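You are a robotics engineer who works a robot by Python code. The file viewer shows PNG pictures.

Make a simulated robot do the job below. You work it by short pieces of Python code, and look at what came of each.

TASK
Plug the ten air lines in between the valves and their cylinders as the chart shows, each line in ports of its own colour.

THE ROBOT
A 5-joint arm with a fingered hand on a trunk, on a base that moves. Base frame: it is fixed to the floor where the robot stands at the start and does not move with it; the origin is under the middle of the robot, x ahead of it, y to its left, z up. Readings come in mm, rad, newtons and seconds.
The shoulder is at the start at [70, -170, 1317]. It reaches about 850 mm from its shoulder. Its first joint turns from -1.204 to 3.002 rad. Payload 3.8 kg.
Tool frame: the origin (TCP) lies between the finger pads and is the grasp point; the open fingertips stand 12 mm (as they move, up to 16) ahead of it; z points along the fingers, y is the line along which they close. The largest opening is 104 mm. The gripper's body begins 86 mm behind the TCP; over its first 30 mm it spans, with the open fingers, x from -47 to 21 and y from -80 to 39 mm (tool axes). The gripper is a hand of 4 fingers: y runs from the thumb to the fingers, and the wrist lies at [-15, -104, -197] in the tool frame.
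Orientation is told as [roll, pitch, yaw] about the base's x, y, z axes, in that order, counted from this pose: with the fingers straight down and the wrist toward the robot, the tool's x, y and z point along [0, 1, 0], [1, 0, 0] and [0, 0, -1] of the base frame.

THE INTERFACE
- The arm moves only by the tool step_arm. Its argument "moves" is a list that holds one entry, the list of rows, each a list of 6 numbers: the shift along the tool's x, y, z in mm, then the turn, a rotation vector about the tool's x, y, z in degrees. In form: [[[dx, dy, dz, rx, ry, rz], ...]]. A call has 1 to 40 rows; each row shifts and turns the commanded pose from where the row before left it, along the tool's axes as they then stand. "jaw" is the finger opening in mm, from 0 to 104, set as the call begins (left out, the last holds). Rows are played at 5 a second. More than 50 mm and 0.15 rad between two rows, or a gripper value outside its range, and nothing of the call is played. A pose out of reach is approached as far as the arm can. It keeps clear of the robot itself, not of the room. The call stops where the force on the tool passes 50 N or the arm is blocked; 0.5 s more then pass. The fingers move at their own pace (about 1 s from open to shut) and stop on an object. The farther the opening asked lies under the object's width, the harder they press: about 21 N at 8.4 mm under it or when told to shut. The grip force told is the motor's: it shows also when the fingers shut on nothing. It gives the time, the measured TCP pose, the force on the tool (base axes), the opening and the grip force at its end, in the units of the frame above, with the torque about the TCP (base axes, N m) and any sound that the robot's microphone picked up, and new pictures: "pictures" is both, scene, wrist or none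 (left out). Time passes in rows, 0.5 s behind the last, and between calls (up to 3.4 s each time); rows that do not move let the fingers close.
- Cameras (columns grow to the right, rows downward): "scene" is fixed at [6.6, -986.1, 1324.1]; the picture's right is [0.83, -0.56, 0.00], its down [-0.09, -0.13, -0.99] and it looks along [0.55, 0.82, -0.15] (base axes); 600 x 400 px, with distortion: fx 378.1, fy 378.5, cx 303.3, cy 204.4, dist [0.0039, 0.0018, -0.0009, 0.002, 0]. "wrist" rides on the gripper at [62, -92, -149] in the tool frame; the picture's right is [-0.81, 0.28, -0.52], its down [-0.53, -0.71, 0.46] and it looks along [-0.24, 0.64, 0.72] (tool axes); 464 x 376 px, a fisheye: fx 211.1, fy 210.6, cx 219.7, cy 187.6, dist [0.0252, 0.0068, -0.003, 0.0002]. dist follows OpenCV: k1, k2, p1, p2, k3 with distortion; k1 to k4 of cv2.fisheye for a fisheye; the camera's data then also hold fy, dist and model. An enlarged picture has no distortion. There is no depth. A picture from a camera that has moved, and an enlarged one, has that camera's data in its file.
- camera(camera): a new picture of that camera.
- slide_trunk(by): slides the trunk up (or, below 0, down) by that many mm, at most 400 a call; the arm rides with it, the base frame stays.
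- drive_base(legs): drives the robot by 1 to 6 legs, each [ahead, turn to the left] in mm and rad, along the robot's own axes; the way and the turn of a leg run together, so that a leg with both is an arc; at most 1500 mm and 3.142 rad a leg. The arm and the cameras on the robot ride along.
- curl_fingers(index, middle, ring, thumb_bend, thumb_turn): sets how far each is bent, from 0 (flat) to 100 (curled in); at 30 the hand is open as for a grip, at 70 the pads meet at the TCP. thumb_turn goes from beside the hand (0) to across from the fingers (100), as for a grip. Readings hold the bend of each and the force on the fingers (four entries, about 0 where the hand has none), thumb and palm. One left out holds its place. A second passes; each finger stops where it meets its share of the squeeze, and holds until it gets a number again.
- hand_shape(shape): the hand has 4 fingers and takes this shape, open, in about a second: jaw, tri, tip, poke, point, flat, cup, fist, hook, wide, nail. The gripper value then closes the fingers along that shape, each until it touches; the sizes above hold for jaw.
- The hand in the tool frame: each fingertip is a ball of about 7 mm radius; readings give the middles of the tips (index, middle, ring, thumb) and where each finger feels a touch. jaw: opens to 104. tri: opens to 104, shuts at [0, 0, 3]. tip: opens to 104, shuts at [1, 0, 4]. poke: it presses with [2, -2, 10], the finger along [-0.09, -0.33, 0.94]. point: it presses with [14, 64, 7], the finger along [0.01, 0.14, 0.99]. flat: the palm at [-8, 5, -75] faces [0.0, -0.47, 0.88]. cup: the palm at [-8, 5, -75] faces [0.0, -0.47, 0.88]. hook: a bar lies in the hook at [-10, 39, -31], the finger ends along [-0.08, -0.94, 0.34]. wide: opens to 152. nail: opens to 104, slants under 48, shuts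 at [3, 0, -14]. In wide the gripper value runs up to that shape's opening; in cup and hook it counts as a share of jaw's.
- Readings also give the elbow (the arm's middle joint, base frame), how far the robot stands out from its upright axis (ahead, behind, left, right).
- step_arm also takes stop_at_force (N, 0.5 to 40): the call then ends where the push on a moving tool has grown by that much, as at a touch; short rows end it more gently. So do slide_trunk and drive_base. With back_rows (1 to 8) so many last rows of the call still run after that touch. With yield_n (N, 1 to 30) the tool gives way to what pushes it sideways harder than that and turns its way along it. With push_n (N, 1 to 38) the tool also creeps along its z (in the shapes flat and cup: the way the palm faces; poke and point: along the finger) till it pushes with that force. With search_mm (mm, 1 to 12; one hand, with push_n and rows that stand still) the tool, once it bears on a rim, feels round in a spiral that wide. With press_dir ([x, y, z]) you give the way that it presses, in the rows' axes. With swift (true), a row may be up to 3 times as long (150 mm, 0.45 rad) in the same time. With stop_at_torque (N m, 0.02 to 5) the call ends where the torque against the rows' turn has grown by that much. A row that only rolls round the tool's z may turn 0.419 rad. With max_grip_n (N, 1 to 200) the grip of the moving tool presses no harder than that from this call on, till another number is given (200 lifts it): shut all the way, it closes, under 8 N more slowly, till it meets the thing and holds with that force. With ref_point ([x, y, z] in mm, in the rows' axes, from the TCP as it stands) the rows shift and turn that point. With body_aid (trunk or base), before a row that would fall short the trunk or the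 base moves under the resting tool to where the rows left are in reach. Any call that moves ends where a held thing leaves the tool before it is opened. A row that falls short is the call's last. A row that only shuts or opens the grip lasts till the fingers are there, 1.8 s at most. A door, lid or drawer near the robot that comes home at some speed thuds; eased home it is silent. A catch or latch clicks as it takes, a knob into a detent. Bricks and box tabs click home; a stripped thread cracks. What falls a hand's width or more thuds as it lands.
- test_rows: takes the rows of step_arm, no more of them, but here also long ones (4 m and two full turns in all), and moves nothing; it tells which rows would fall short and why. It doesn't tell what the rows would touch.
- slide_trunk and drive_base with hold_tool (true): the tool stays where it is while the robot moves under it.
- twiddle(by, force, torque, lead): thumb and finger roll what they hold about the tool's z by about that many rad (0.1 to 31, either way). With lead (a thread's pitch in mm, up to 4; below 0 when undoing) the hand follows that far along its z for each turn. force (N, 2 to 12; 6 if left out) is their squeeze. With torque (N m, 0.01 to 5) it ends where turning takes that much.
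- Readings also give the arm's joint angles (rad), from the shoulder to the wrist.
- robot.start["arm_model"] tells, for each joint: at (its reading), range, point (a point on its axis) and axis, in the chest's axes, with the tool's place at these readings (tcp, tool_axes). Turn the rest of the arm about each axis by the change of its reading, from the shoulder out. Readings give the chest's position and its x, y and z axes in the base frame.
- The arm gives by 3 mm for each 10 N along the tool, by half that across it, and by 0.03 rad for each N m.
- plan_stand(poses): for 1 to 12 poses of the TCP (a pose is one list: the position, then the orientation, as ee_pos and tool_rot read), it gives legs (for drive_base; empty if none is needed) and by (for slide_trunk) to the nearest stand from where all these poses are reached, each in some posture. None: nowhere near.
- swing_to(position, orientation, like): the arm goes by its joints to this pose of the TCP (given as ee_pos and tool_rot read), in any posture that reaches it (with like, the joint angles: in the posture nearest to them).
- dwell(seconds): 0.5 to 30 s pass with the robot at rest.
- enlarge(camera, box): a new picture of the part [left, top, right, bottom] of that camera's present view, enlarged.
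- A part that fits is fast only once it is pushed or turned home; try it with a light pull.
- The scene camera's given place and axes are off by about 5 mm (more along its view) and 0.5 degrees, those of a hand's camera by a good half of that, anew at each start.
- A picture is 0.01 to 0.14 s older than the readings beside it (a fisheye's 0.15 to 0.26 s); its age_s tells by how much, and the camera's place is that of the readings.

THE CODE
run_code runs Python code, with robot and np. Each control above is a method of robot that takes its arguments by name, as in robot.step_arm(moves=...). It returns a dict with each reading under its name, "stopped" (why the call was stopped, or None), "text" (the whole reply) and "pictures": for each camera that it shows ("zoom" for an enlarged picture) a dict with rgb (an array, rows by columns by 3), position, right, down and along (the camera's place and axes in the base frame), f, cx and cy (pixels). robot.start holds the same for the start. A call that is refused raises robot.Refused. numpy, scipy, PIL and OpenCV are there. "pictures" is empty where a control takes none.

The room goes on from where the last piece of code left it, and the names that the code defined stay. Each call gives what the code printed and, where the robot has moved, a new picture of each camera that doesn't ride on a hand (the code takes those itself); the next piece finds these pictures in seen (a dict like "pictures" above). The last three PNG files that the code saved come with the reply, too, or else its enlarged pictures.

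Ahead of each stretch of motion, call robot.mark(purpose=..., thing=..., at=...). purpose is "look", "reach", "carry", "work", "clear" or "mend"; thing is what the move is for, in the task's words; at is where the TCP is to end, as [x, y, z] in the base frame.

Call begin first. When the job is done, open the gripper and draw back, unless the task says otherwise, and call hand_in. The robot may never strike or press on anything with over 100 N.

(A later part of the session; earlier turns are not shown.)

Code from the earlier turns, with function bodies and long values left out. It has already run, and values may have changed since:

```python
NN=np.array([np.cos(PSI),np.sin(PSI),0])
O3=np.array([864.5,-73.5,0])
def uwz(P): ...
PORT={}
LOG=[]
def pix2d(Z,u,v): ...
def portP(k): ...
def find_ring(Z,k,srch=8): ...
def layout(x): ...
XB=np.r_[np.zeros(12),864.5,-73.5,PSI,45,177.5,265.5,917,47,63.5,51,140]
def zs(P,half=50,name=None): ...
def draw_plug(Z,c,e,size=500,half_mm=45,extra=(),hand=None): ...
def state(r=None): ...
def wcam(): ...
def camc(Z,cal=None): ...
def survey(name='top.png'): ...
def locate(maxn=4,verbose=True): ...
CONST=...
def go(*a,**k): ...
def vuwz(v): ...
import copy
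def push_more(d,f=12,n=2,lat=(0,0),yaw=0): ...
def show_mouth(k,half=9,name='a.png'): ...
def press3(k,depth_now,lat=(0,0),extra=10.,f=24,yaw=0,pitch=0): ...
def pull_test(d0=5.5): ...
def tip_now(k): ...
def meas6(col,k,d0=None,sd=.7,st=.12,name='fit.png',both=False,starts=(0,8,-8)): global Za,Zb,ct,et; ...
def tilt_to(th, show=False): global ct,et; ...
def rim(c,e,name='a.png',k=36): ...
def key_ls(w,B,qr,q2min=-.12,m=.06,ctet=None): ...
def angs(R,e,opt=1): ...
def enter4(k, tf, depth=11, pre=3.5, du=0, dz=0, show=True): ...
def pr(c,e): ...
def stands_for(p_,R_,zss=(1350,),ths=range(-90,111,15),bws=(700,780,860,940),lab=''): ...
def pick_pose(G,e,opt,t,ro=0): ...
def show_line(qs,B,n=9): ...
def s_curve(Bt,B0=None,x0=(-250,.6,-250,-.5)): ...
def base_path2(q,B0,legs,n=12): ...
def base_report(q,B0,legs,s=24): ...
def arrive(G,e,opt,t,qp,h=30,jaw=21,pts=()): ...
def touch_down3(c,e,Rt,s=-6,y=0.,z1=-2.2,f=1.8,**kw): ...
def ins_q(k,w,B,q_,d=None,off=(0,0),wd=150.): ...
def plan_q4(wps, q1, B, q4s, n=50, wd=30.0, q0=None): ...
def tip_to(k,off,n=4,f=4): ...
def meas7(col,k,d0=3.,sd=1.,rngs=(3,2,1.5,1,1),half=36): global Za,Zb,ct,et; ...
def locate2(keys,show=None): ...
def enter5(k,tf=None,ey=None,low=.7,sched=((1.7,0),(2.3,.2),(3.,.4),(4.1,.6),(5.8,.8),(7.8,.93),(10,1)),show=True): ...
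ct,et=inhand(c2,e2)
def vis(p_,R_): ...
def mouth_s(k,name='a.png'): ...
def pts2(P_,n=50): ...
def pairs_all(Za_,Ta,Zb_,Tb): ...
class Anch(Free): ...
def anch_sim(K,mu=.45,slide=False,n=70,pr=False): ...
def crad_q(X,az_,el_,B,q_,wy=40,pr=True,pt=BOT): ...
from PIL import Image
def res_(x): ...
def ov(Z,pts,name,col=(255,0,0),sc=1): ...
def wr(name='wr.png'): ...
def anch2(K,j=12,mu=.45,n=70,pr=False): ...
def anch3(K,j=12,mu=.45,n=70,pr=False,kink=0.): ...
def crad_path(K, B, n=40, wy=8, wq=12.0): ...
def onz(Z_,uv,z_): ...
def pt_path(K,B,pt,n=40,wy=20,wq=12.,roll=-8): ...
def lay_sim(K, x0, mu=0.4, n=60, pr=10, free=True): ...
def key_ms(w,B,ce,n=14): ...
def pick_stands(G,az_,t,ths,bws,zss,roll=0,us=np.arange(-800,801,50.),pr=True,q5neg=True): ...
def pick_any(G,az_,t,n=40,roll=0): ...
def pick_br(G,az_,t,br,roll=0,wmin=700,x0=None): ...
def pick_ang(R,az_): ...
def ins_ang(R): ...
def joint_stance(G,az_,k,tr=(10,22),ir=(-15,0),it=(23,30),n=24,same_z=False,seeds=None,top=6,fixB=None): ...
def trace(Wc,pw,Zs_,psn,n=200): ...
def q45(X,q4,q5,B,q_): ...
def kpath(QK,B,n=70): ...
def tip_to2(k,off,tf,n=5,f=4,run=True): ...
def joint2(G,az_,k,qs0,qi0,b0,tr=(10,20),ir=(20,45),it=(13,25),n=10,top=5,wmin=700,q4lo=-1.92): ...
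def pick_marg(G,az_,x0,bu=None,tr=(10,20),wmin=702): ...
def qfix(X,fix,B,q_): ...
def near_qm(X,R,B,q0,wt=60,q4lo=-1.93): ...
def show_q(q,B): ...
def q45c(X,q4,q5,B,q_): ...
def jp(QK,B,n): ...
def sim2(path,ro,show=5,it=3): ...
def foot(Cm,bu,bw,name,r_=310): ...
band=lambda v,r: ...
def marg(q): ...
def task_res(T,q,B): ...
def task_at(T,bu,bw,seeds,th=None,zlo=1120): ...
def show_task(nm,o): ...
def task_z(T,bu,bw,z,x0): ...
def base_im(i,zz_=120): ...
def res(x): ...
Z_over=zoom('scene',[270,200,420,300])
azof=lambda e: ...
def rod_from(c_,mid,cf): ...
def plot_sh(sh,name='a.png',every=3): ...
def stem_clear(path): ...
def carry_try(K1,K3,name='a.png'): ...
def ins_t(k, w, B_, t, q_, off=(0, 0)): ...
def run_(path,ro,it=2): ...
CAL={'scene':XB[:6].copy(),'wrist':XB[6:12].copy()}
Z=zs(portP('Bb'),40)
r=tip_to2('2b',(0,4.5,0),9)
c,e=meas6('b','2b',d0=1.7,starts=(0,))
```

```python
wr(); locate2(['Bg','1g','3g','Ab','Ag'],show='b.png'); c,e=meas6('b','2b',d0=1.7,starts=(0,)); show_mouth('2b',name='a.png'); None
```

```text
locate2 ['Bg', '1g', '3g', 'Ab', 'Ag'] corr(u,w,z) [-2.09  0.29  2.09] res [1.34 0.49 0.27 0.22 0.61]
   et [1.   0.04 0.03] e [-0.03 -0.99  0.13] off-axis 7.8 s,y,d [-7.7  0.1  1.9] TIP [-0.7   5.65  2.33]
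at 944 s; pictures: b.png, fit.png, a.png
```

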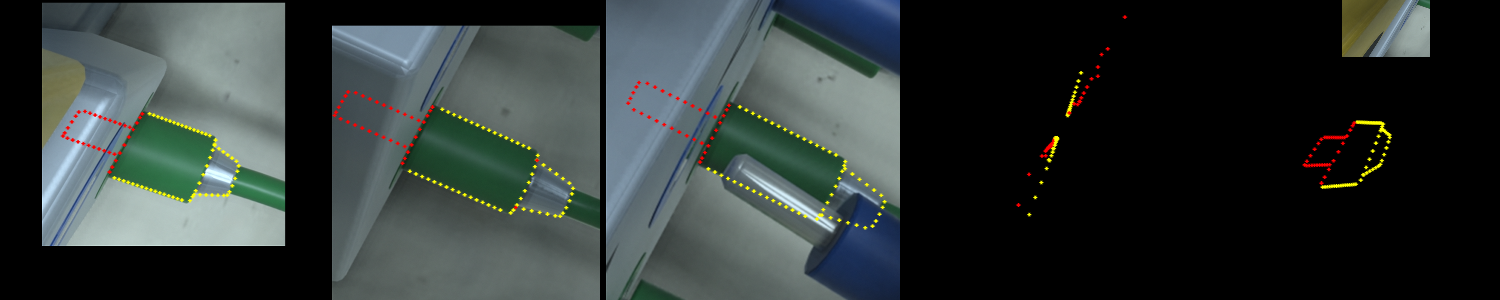

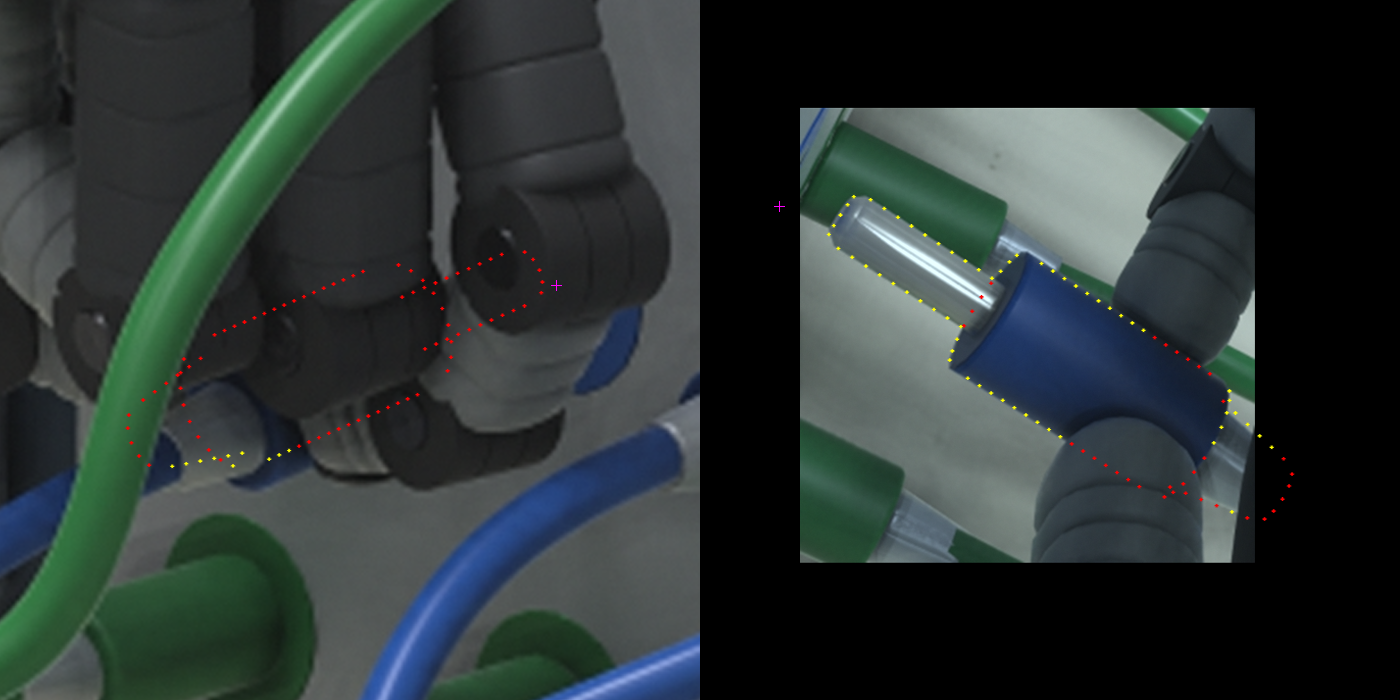

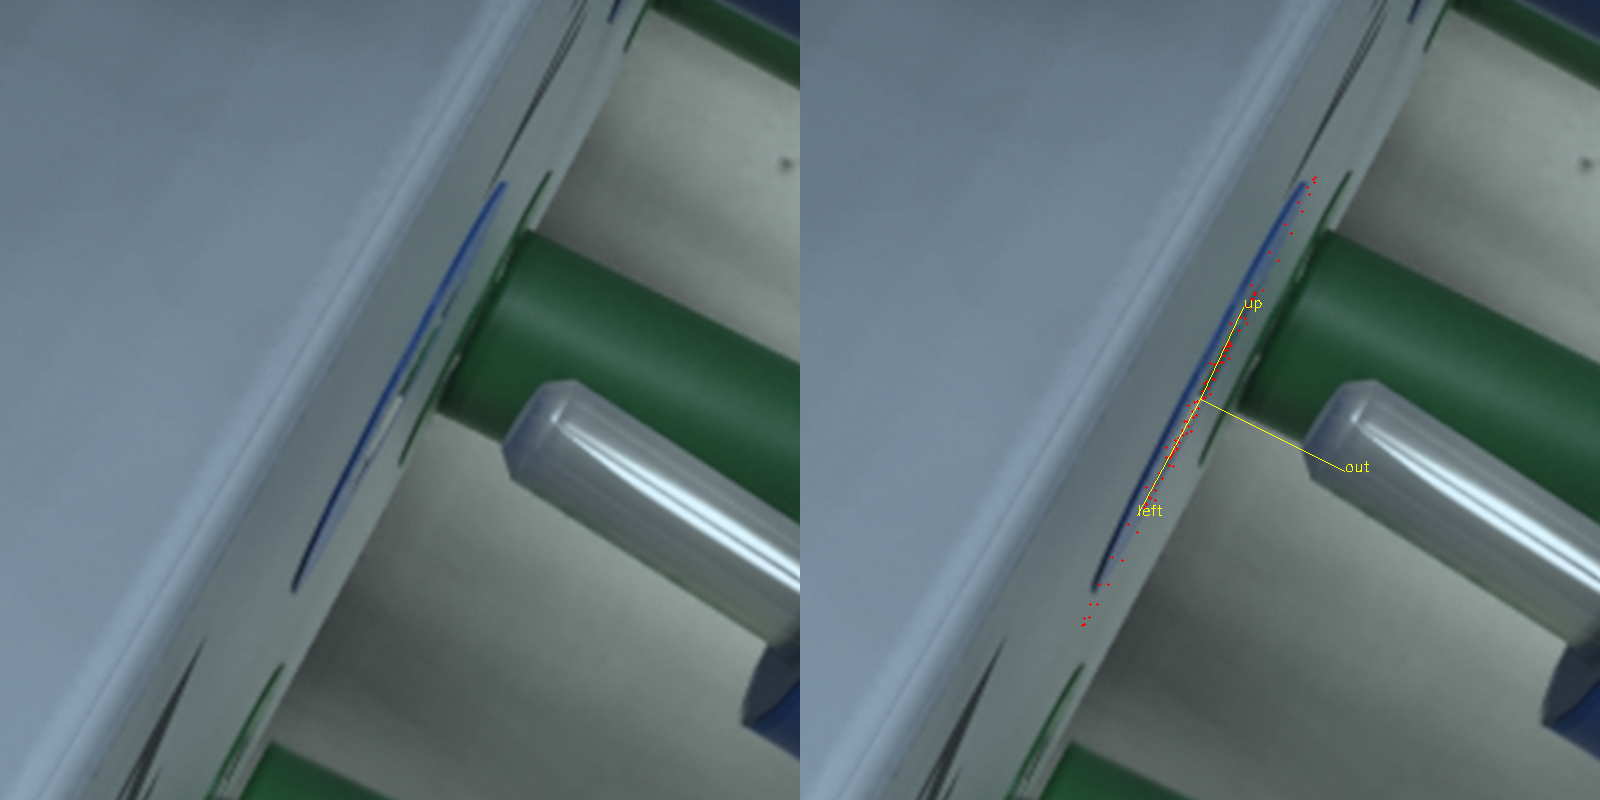

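```python
locate2(['Bg','1g'],show='b.png')
def pin_port(k,px,Cimg):
    # shift the pose estimate so that the port's centre lies on the seen pixel
    o_,M_=camc(Cimg); d_=M_@pix2d(Cimg,*px); P=portP(k); dv=(P-o_)-d_*((P-o_)@d_); return dv,d_
C_=show_mouth('2b',name='a.png'); print(C_['rgb'].shape)
c,e=meas6('b','2b',d0=1.7,starts=(0,)); Zq=zs(c-10*e,12); ims=[]
o_=camc(wcam())[0]; los=(c-o_)/np.linalg.norm(c-o_); print(vuwz(los))
for s_ in (0,1.2,2.4): ims.append(draw_plug(Zq,c+los*s_,e,size=600,half_mm=24))
Image.fromarray(np.hstack(ims)).save('c.png')
```

```text
locate2 ['Bg', '1g'] corr(u,w,z) [-2.56  0.84 -0.05] res [0.25 0.15]
(800, 800, 3)
   et [1.   0.04 0.02] e [-0.03 -0.99  0.14] off-axis 8.2 s,y,d [-7.7  0.   1.9] TIP [-1.07  6.01  0.61]
[-0.6   0.17 -0.78]
at 944 s; pictures: a.png, fit.png, c.png
```

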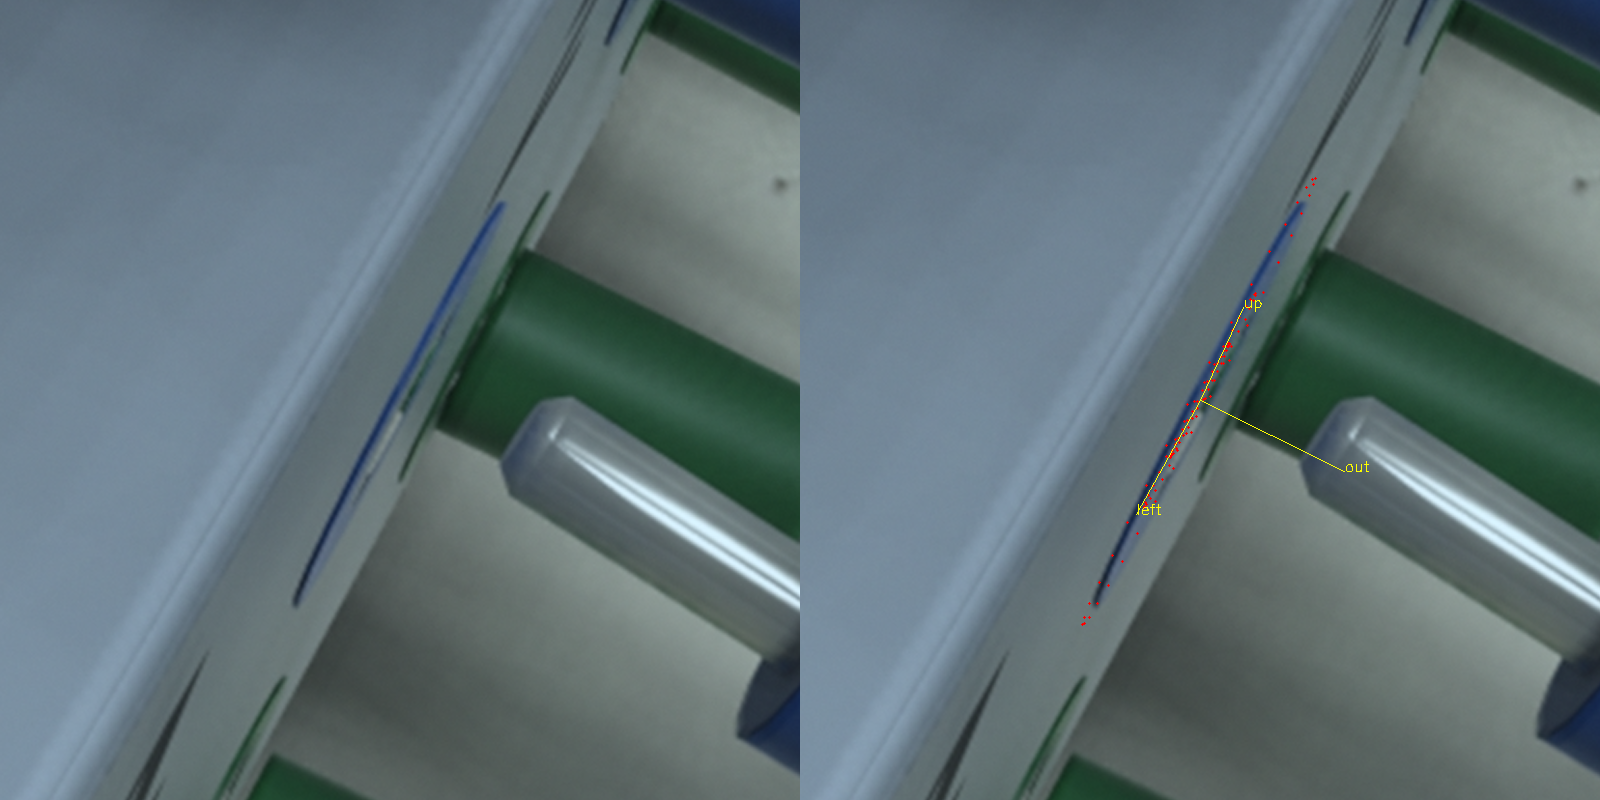

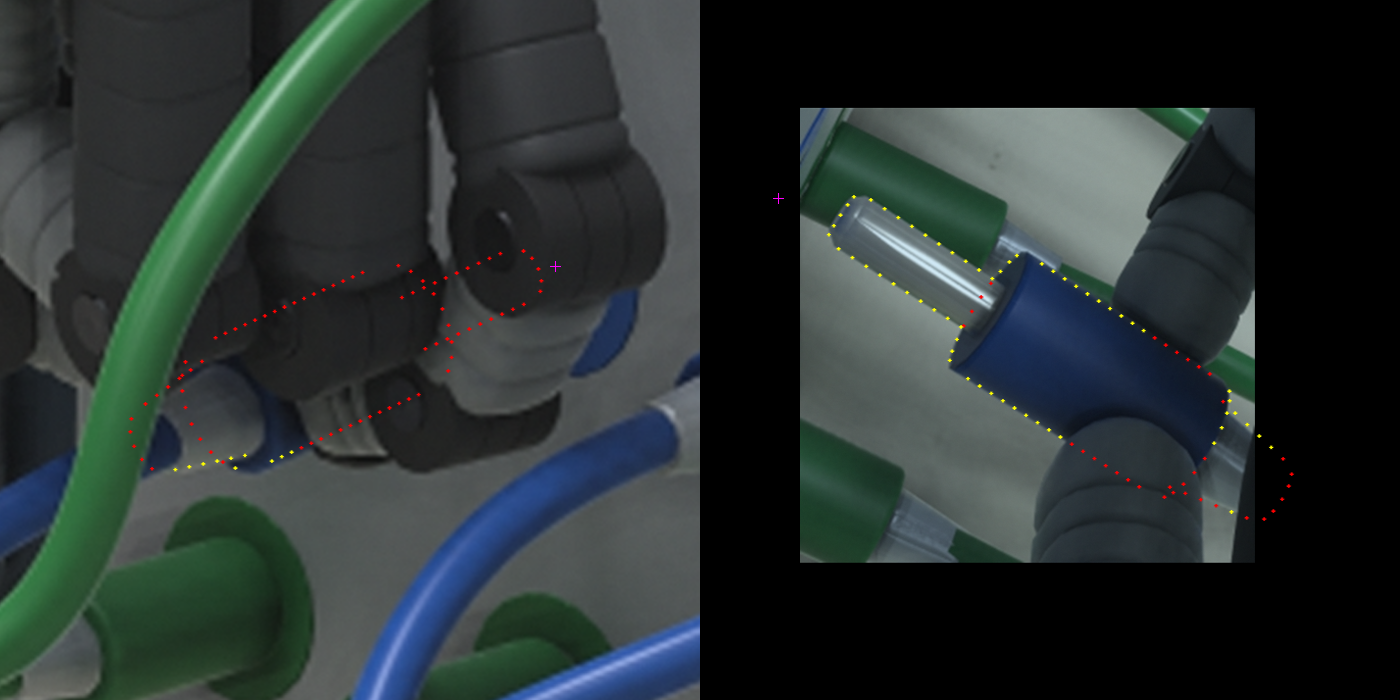

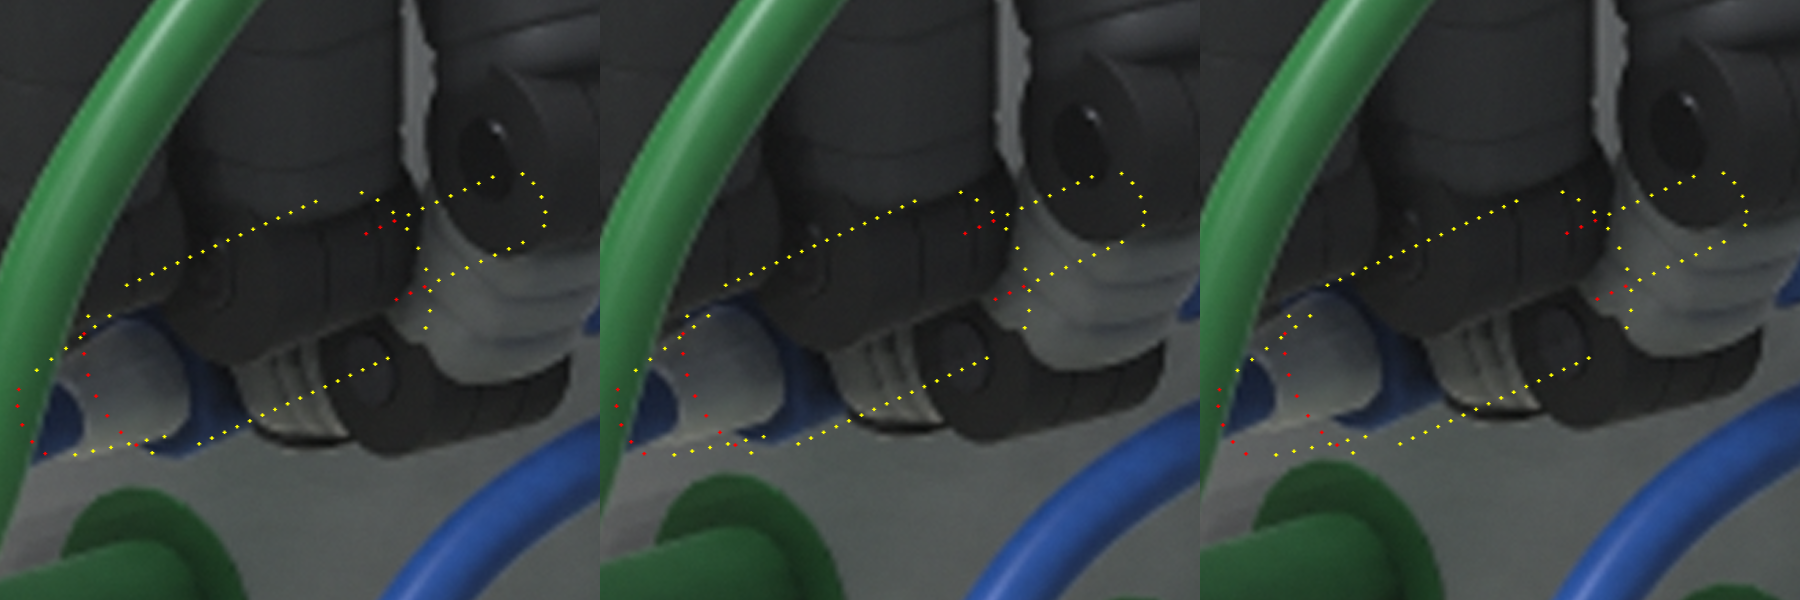

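```python
tilt_to(10.4); print(tip_now('2b'))
ps=enter5('2b',tf=15)
robot.mark(purpose="work",thing="blue air line plug into valve 2 blue port",at=[float(v) for v in ps[-1][0]])
r=go(ps,stop_at_force=4.5); state(); print(r['stopped']); locate2(['Bg','1g']); print(tip_now('2b')); show_mouth('2b',name='a.png'); None
```

```text
(array([-1.47,  5.96,  0.12]), array([-0.04, -0.99,  0.13]))
   turn 6.0 off-axis 7.6 end q [ 0.67  0.92  0.78 -1.3   1.5 ] min clr [13. 95.  2.] full [ 12. 101.   4.] (1, 7, 1) NN in tool [0.97 0.   0.26]
t 946.5 stop: stopped in row 9: the force on the tool changed by as much as was asked; the commanded pose now lies on the row's line, as far along as the tool got uwz [ 42.9   29.59 941.39] F(u,w,z) [-0.94  2.42 -1.4 ] w 7.6 gf 14.4 q [ 0.67  0.92  0.78 -1.31  1.49] zs 1258.0 {}
   err(u,w,z) [-0.04  2.19  0.52] deg [ 0.12  0.44 -0.37] 9 rows
   tips [5.3, 9.9, -13.0] [3.4, -12.9, -15.3] ff [13.7, 0.0, 0.0, 0.0, 12.0, 0.1] bend [74.0, 100.0, 100.0, 50.0, 100.0] touch [[6.2, 6.1, -11.4], None, None, [4.2, -8.3, -12.7]] T [0.04, -0.01, -0.07]
stopped in row 9: the force on the tool changed by as much as was asked; the commanded pose now lies on the row's line, as far along as the tool got
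   locate2 ['Bg', '1g'] corr(u,w,z) [ 0.19 -0.77 -0.03] res [0.18 0.16]
(array([-1.13, -7.73,  8.92]), array([-0.03, -0.98,  0.22]))
at 947 s; pictures: scene, a.png
```

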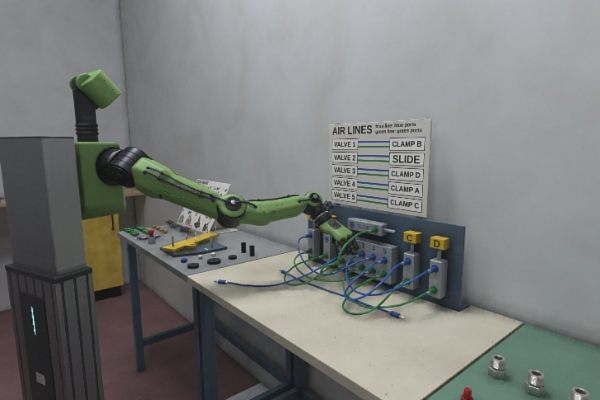

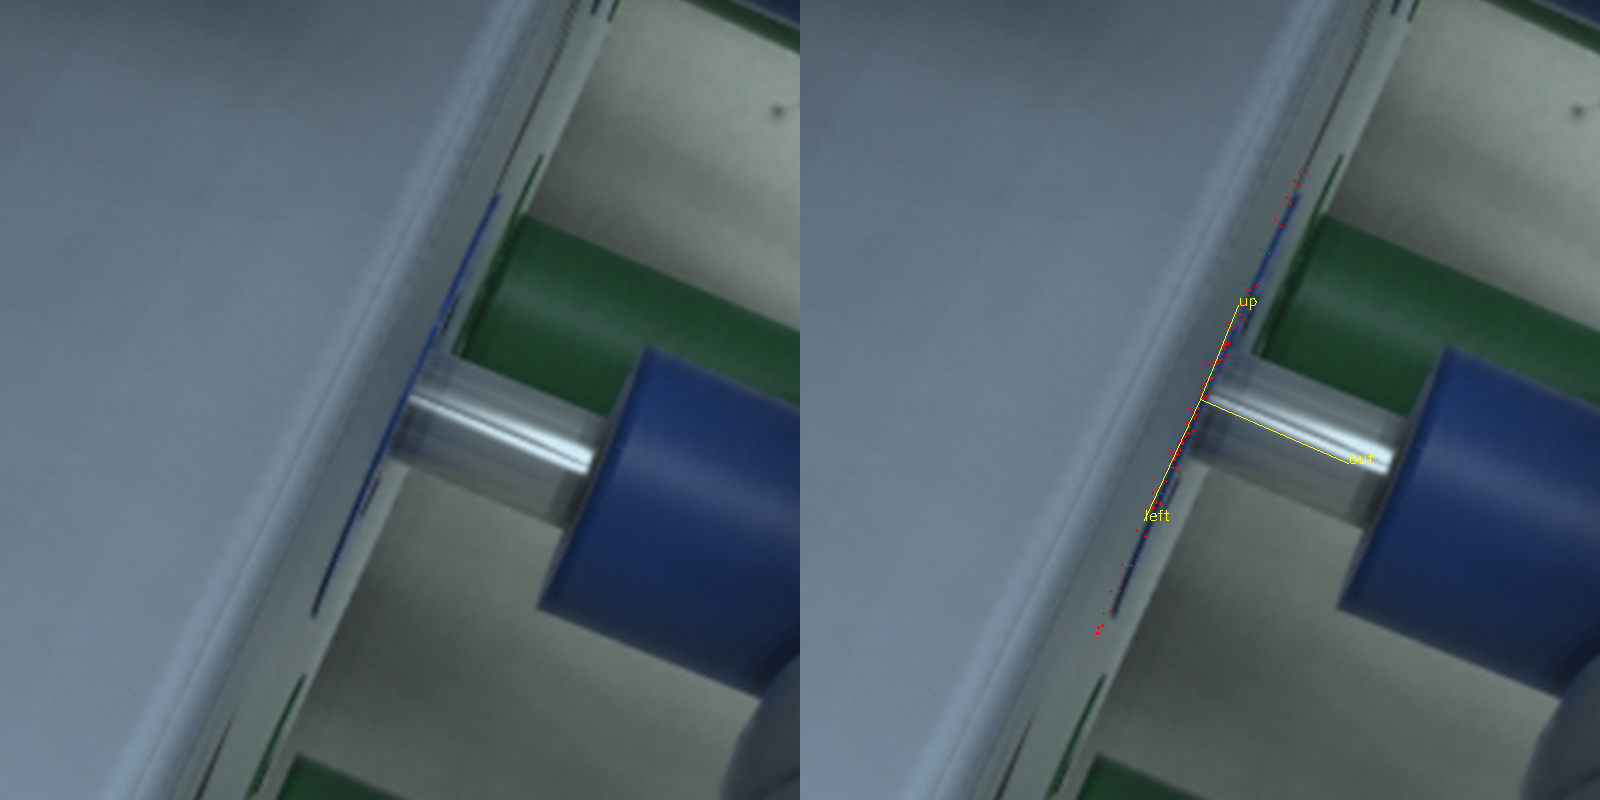

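```python
r=press3('2b',8,(-.2,-.3),extra=9,pitch=1); print(r['stopped']); show_mouth('2b',name='a.png'); None
```

```text
end q [ 0.75  0.91  0.67 -1.19  1.46] clr [  8. 102.   3.] (1, 1, 1) hand tilt 16.7
t 948.3 stop: None uwz [ 44.58  13.68 940.04] F(u,w,z) [ 2.45 14.02 -0.9 ] w 7.3 gf 20.6 q [ 0.74  0.91  0.68 -1.2   1.46] zs 1256.1 {}
   err(u,w,z) [ 1.19  4.87 -1.06] deg [-0.23  0.17 -0.14] 6 rows
   tips [3.7, 9.9, -13.4] [1.2, -12.8, -15.5] ff [19.0, 0.0, 0.0, 0.0, 21.5, 0.0] bend [75.0, 100.0, 100.0, 50.0, 100.0] touch [[5.9, 6.4, -11.4], None, None, [0.4, -8.5, -12.4]] T [-0.04, -0.14, -0.12]
None
None
at 948 s; pictures: scene, a.png
```

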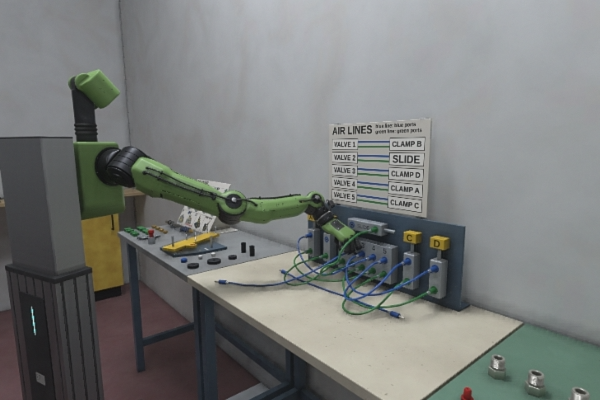

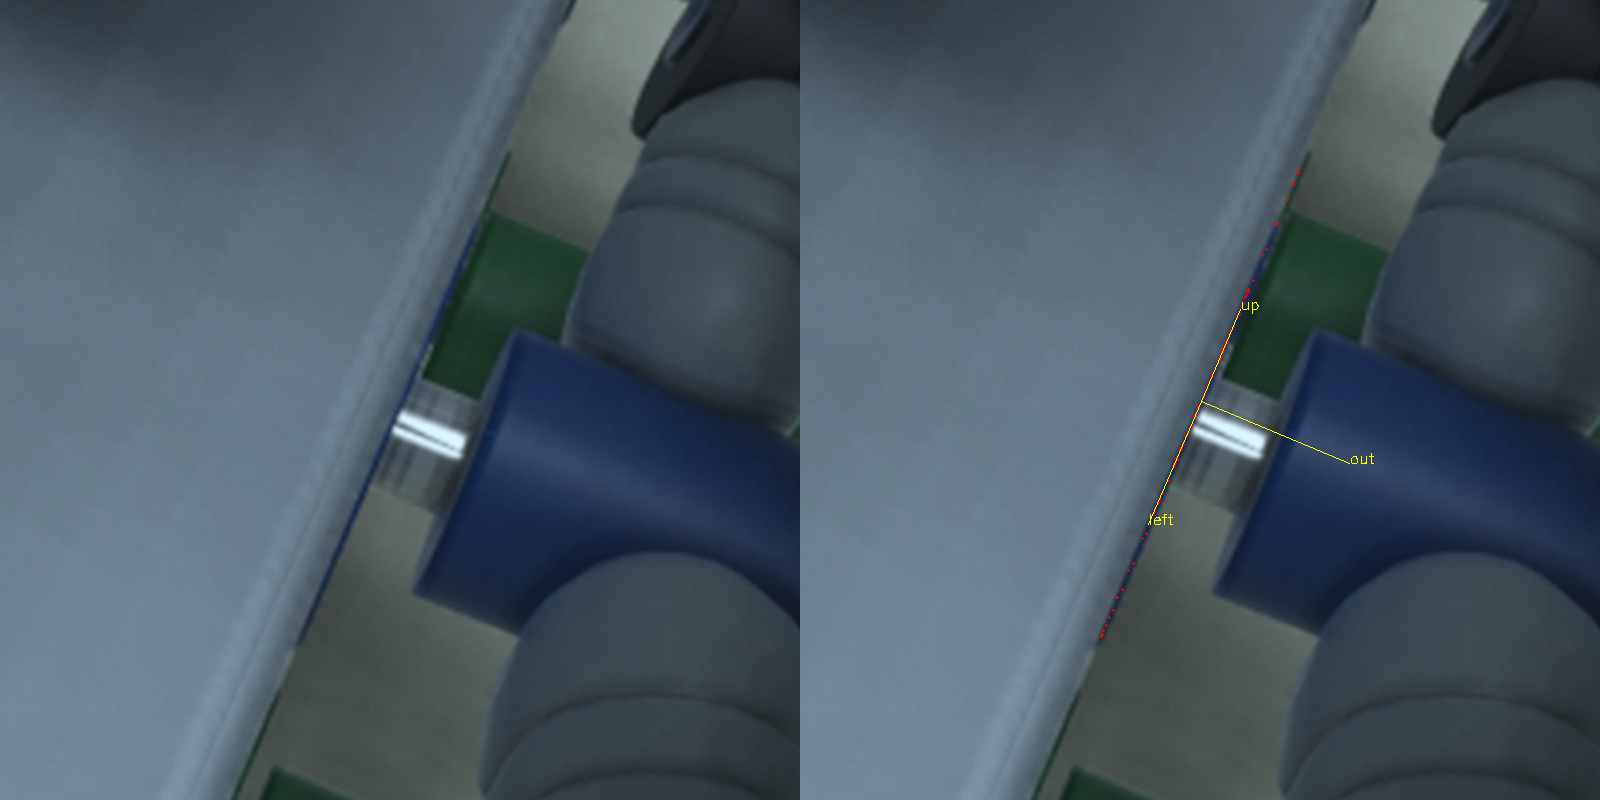

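```python
r=push_more(3.5,f=12,lat=(.8,-.2)); print(r['stopped']); show_mouth('2b',name='a.png'); None
```

```text
clr [  3. 100.   4.]
t 949.0 stop: None uwz [ 44.71  11.98 941.17] F(u,w,z) [ 1.97 16.99 -2.  ] w 7.6 gf 21.1 q [ 0.75  0.91  0.66 -1.19  1.46] zs 1256.0 {}
   err(u,w,z) [-0.77  1.9   1.32] deg [ 0.1   0.38 -0.33] 2 rows
   tips [3.7, 9.9, -13.4] [-0.6, -11.7, -16.9] ff [19.9, 0.0, 0.0, 0.0, 22.1, 0.0] bend [75.0, 100.0, 100.0, 50.0, 100.0] touch [[6.1, 5.1, -10.6], None, None, [-0.5, -7.9, -13.9]] T [-0.01, -0.19, -0.09]
None
None
at 949 s; pictures: scene, a.png
```

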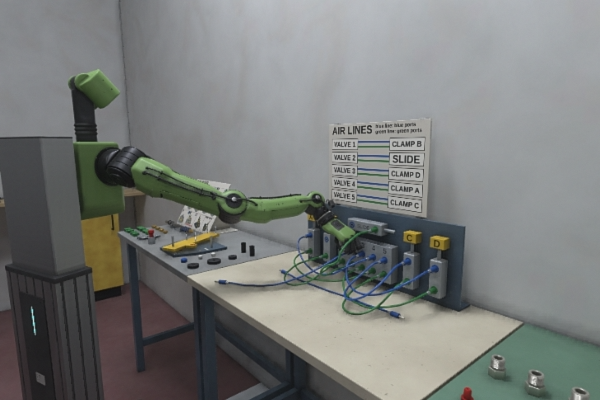

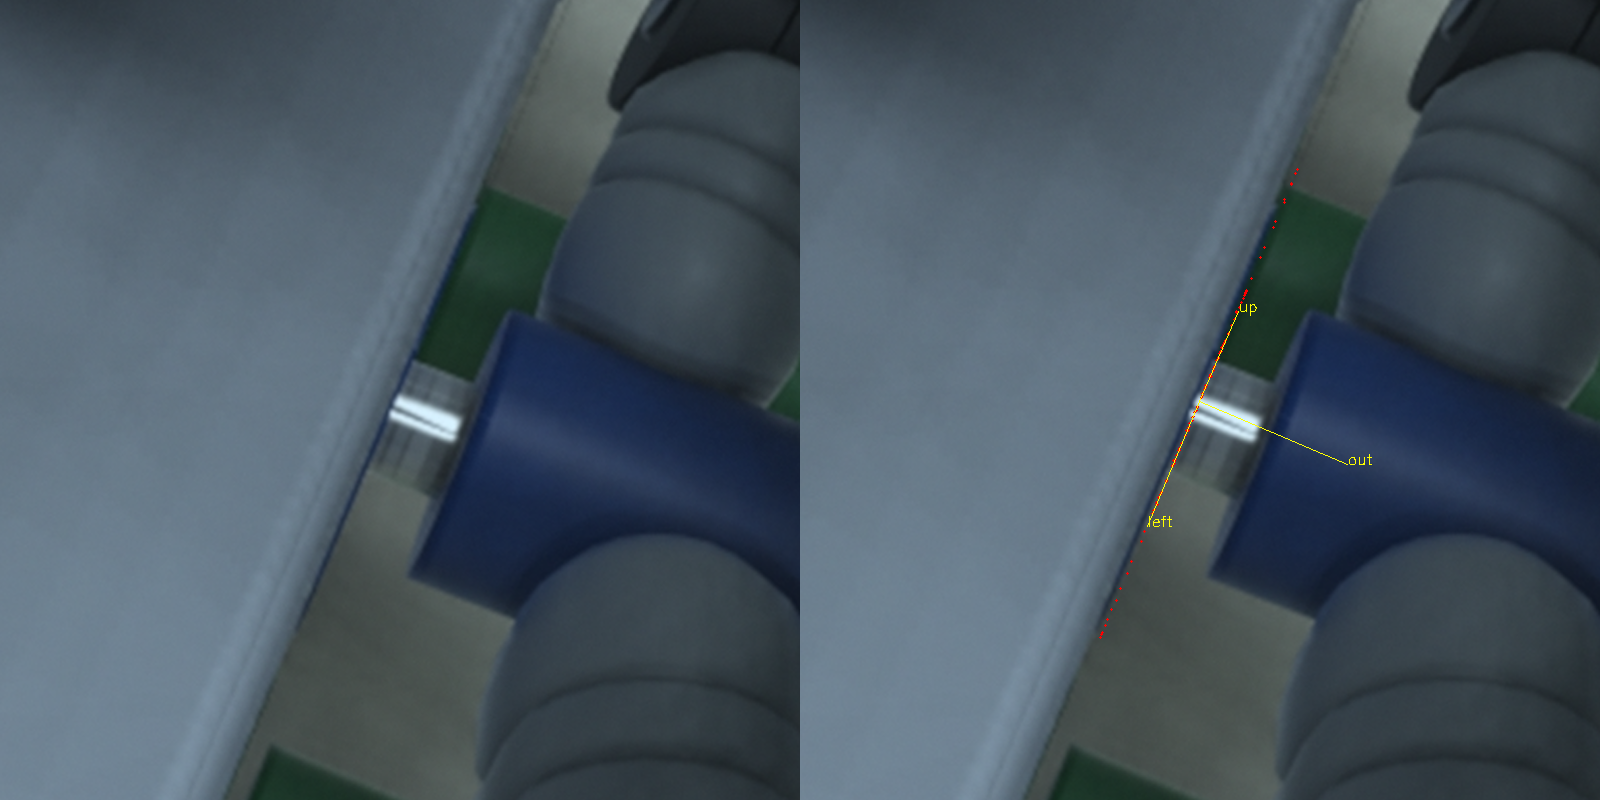

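```python
for i,r_ in enumerate(LOG):
    F=vuwz(np.array(r_['contact_force']))
    if F[1]>7 or r_.get('heard'): print(i,np.round(uwz(np.array(r_['ee_pos']))).astype(int).tolist(),np.round(F,1),r_['grasp_force'],r_.get('heard'),'T',np.round(vuwz(np.array(r_['torque'])),2))
```

```text
9 [-262, 14, 907] [ 4.  12.5  2.4] 20.8 snap T [-0.01  0.02 -0.04]
37 [-181, 15, 911] [ 2.3 15.5  0.5] 20.7 snap T [ 0.03 -0.02  0.  ]
79 [-93, 11, 909] [ 3.1 16.8 -1.3] 21.3 None T [ 0.05 -0.04 -0.13]
80 [-92, 7, 909] [ 1.1 16.7 -0.3] 21.1 snap T [ 0.08 -0.01 -0.16]
90 [-44, 18, 907] [ 2.5 15.6  0.6] 21.1 snap T [-0.01  0.03 -0.01]
110 [269, 15, 912] [-1.8 17.5 -0.7] 21.1 snap T [ 0.14  0.01 -0.07]
125 [-4, 16, 910] [-3.3 20.2  4.4] 21.0 None T [ 0.17 -0.03 -0.1 ]
129 [0, 13, 911] [-1.5 19.8  0.8] 21.0 snap T [ 0.17 -0.03 -0.16]
142 [-3, 15, 961] [-0.1 18.1  0.6] 21.2 None T [ 0.12 -0.01 -0.14]
143 [-3, 13, 960] [ 0.7 20.   1.3] 20.7 None T [ 0.16  0.01 -0.15]
144 [-2, 7, 962] [-5.8 12.6 -0.6] 21.3 snap T [ 0.09  0.02 -0.11]
155 [-277, 3, 967] [-2.6 15.7  2.4] 21.3 None T [ 0.01 -0.04  0.08]
156 [-276, -1, 967] [-0.9 16.2  2.2] 21.0 snap T [ 0.04 -0.    0.09]
168 [-41, 11, 938] [-1.  15.3  2.8] 20.4 snap T [-0.17 -0.01 -0.12]
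178 [277, 8, 960] [-0.7 18.2 -2.1] 21.5 snap T [-0.24  0.01 -0.24]
192 [-183, 15, 960] [-1.8 13.3 -1.3] 20.8 snap T [-0.2  -0.07 -0.08]
211 [-88, 12, 943] [-1.1 15.9 -1.7] 21.1 snap T [-0.11 -0.01 -0.09]
225 [-49, 66, 911] [-1.   7.7 -0.6] 1.4 None T [-0.14 -0.07 -0.38]
226 [-48, 57, 912] [-2.2  8.4  0.2] 1.1 None T [-0.15 -0.04 -0.39]
277 [39, 12, 895] [ 0.9 19.7 -0.1] 20.9 None T [-0.31 -0.01  0.  ]
278 [38, 11, 894] [-2.8 19.1  1.8] 20.6 None T [-0.3  -0.06 -0.02]
279 [40, 8, 894] [-6.3 16.   2.5] 21.3 snap T [-0.25 -0.12 -0.08]
317 [-49, 14, 1034] [ 0.1 16.3  1.7] 21.6 snap T [-0.22 -0.04 -0.08]
327 [91, 6, 894] [ 0.2 10.4 -0.1] 21.1 snap T [-0.15  0.04  0.03]
341 [186, 17, 895] [-1.3 19.4  4.1] 20.6 None T [-0.19  0.02 -0.18]
342 [186, 14, 896] [-0.  20.9  2.7] 21.0 None T [-0.17  0.01 -0.23]
343 [185, 8, 897] [-0.4 17.6  1.5] 21.1 snap T [-0.14  0.04 -0.21]
344 [185, 8, 897] [-0.7 15.7  0.5] 21.2 None T [-0.12  0.   -0.18]
357 [44, 13, 943] [ 2.4 14.  -0.9] 20.6 None T [-0.13  0.06 -0.12]
358 [45, 10, 943] [ 2. 17. -2.] 21.1 None T [-0.19  0.03 -0.09]
at 949 s; pictures: none, as the robot has not moved
```

```python
r=push_more(4,f=10,lat=(.8,-.9)); print(r['stopped']); show_mouth('2b',name='a.png'); None
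```

```text
clr [  0. 101.   4.]
t 949.7 stop: None uwz [ 45.05   7.11 940.52] F(u,w,z) [-0.17 15.81 -0.8 ] w 7.6 gf 20.7 q [ 0.77  0.91  0.64 -1.16  1.45] zs 1256.2 {'heard': 'snap'}
   err(u,w,z) [-0.57 -0.75  0.24] deg [-0.29 -0.37  0.08] 2 rows
   tips [3.7, 9.9, -13.4] [-0.6, -11.7, -16.9] ff [21.3, 0.0, 0.0, 0.1, 21.8, 0.0] bend [74.0, 100.0, 100.0, 50.0, 100.0] touch [[6.1, 6.0, -10.7], None, None, [0.3, -7.6, -13.9]] T [0.03, -0.17, -0.13]
snap
None
at 950 s; pictures: scene, a.png
```

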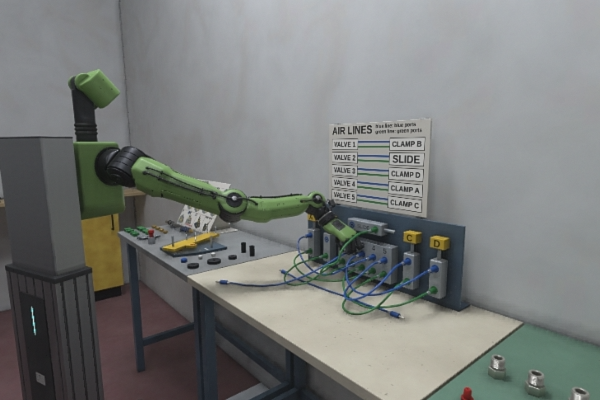

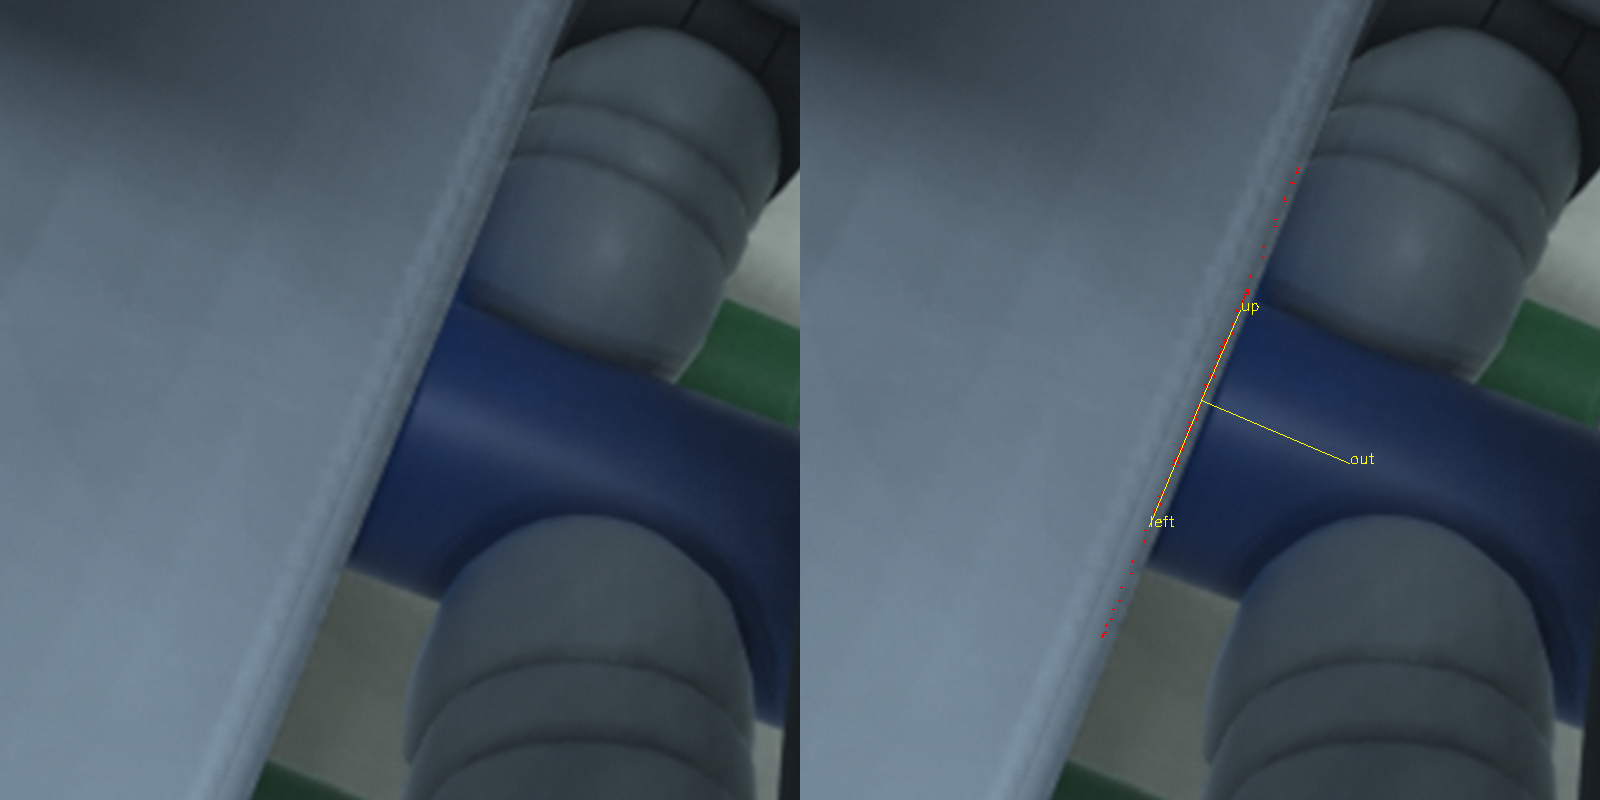

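```python
r=pull_test(); print(r['stopped'], np.array(r['contact_force'])@NN); show_mouth('2b',name='a.png'); Zs=survey('top.png')
```

```text
t 950.5 stop: None uwz [ 47.47  11.41 941.42] F(u,w,z) [-2.87 -8.74 -1.2 ] w 7.1 gf 21.4 q [ 0.7   0.92  0.74 -1.24  1.49] zs 1257.5 {}
   err(u,w,z) [ 2.96 -9.52  1.16] deg [ 0.36 -0.02  0.8 ] 3 rows
   tips [4.3, 11.0, -13.0] [2.2, -12.2, -16.5] ff [21.0, 0.0, 0.0, 0.0, 18.1, 0.0] bend [74.0, 100.0, 100.0, 50.0, 100.0] touch [[5.8, 7.9, -11.2], None, None, [2.2, -7.1, -13.6]] T [-0.01, 0.12, -0.03]
   locate [] corr(u,w,z) [-0.49 -1.05  1.54] res None read- [-0.1 -0.8 -1.3] fk- [1.2 0.4 2.8]
None 8.738708804428372
at 951 s; pictures: scene, a.png, top.png
```

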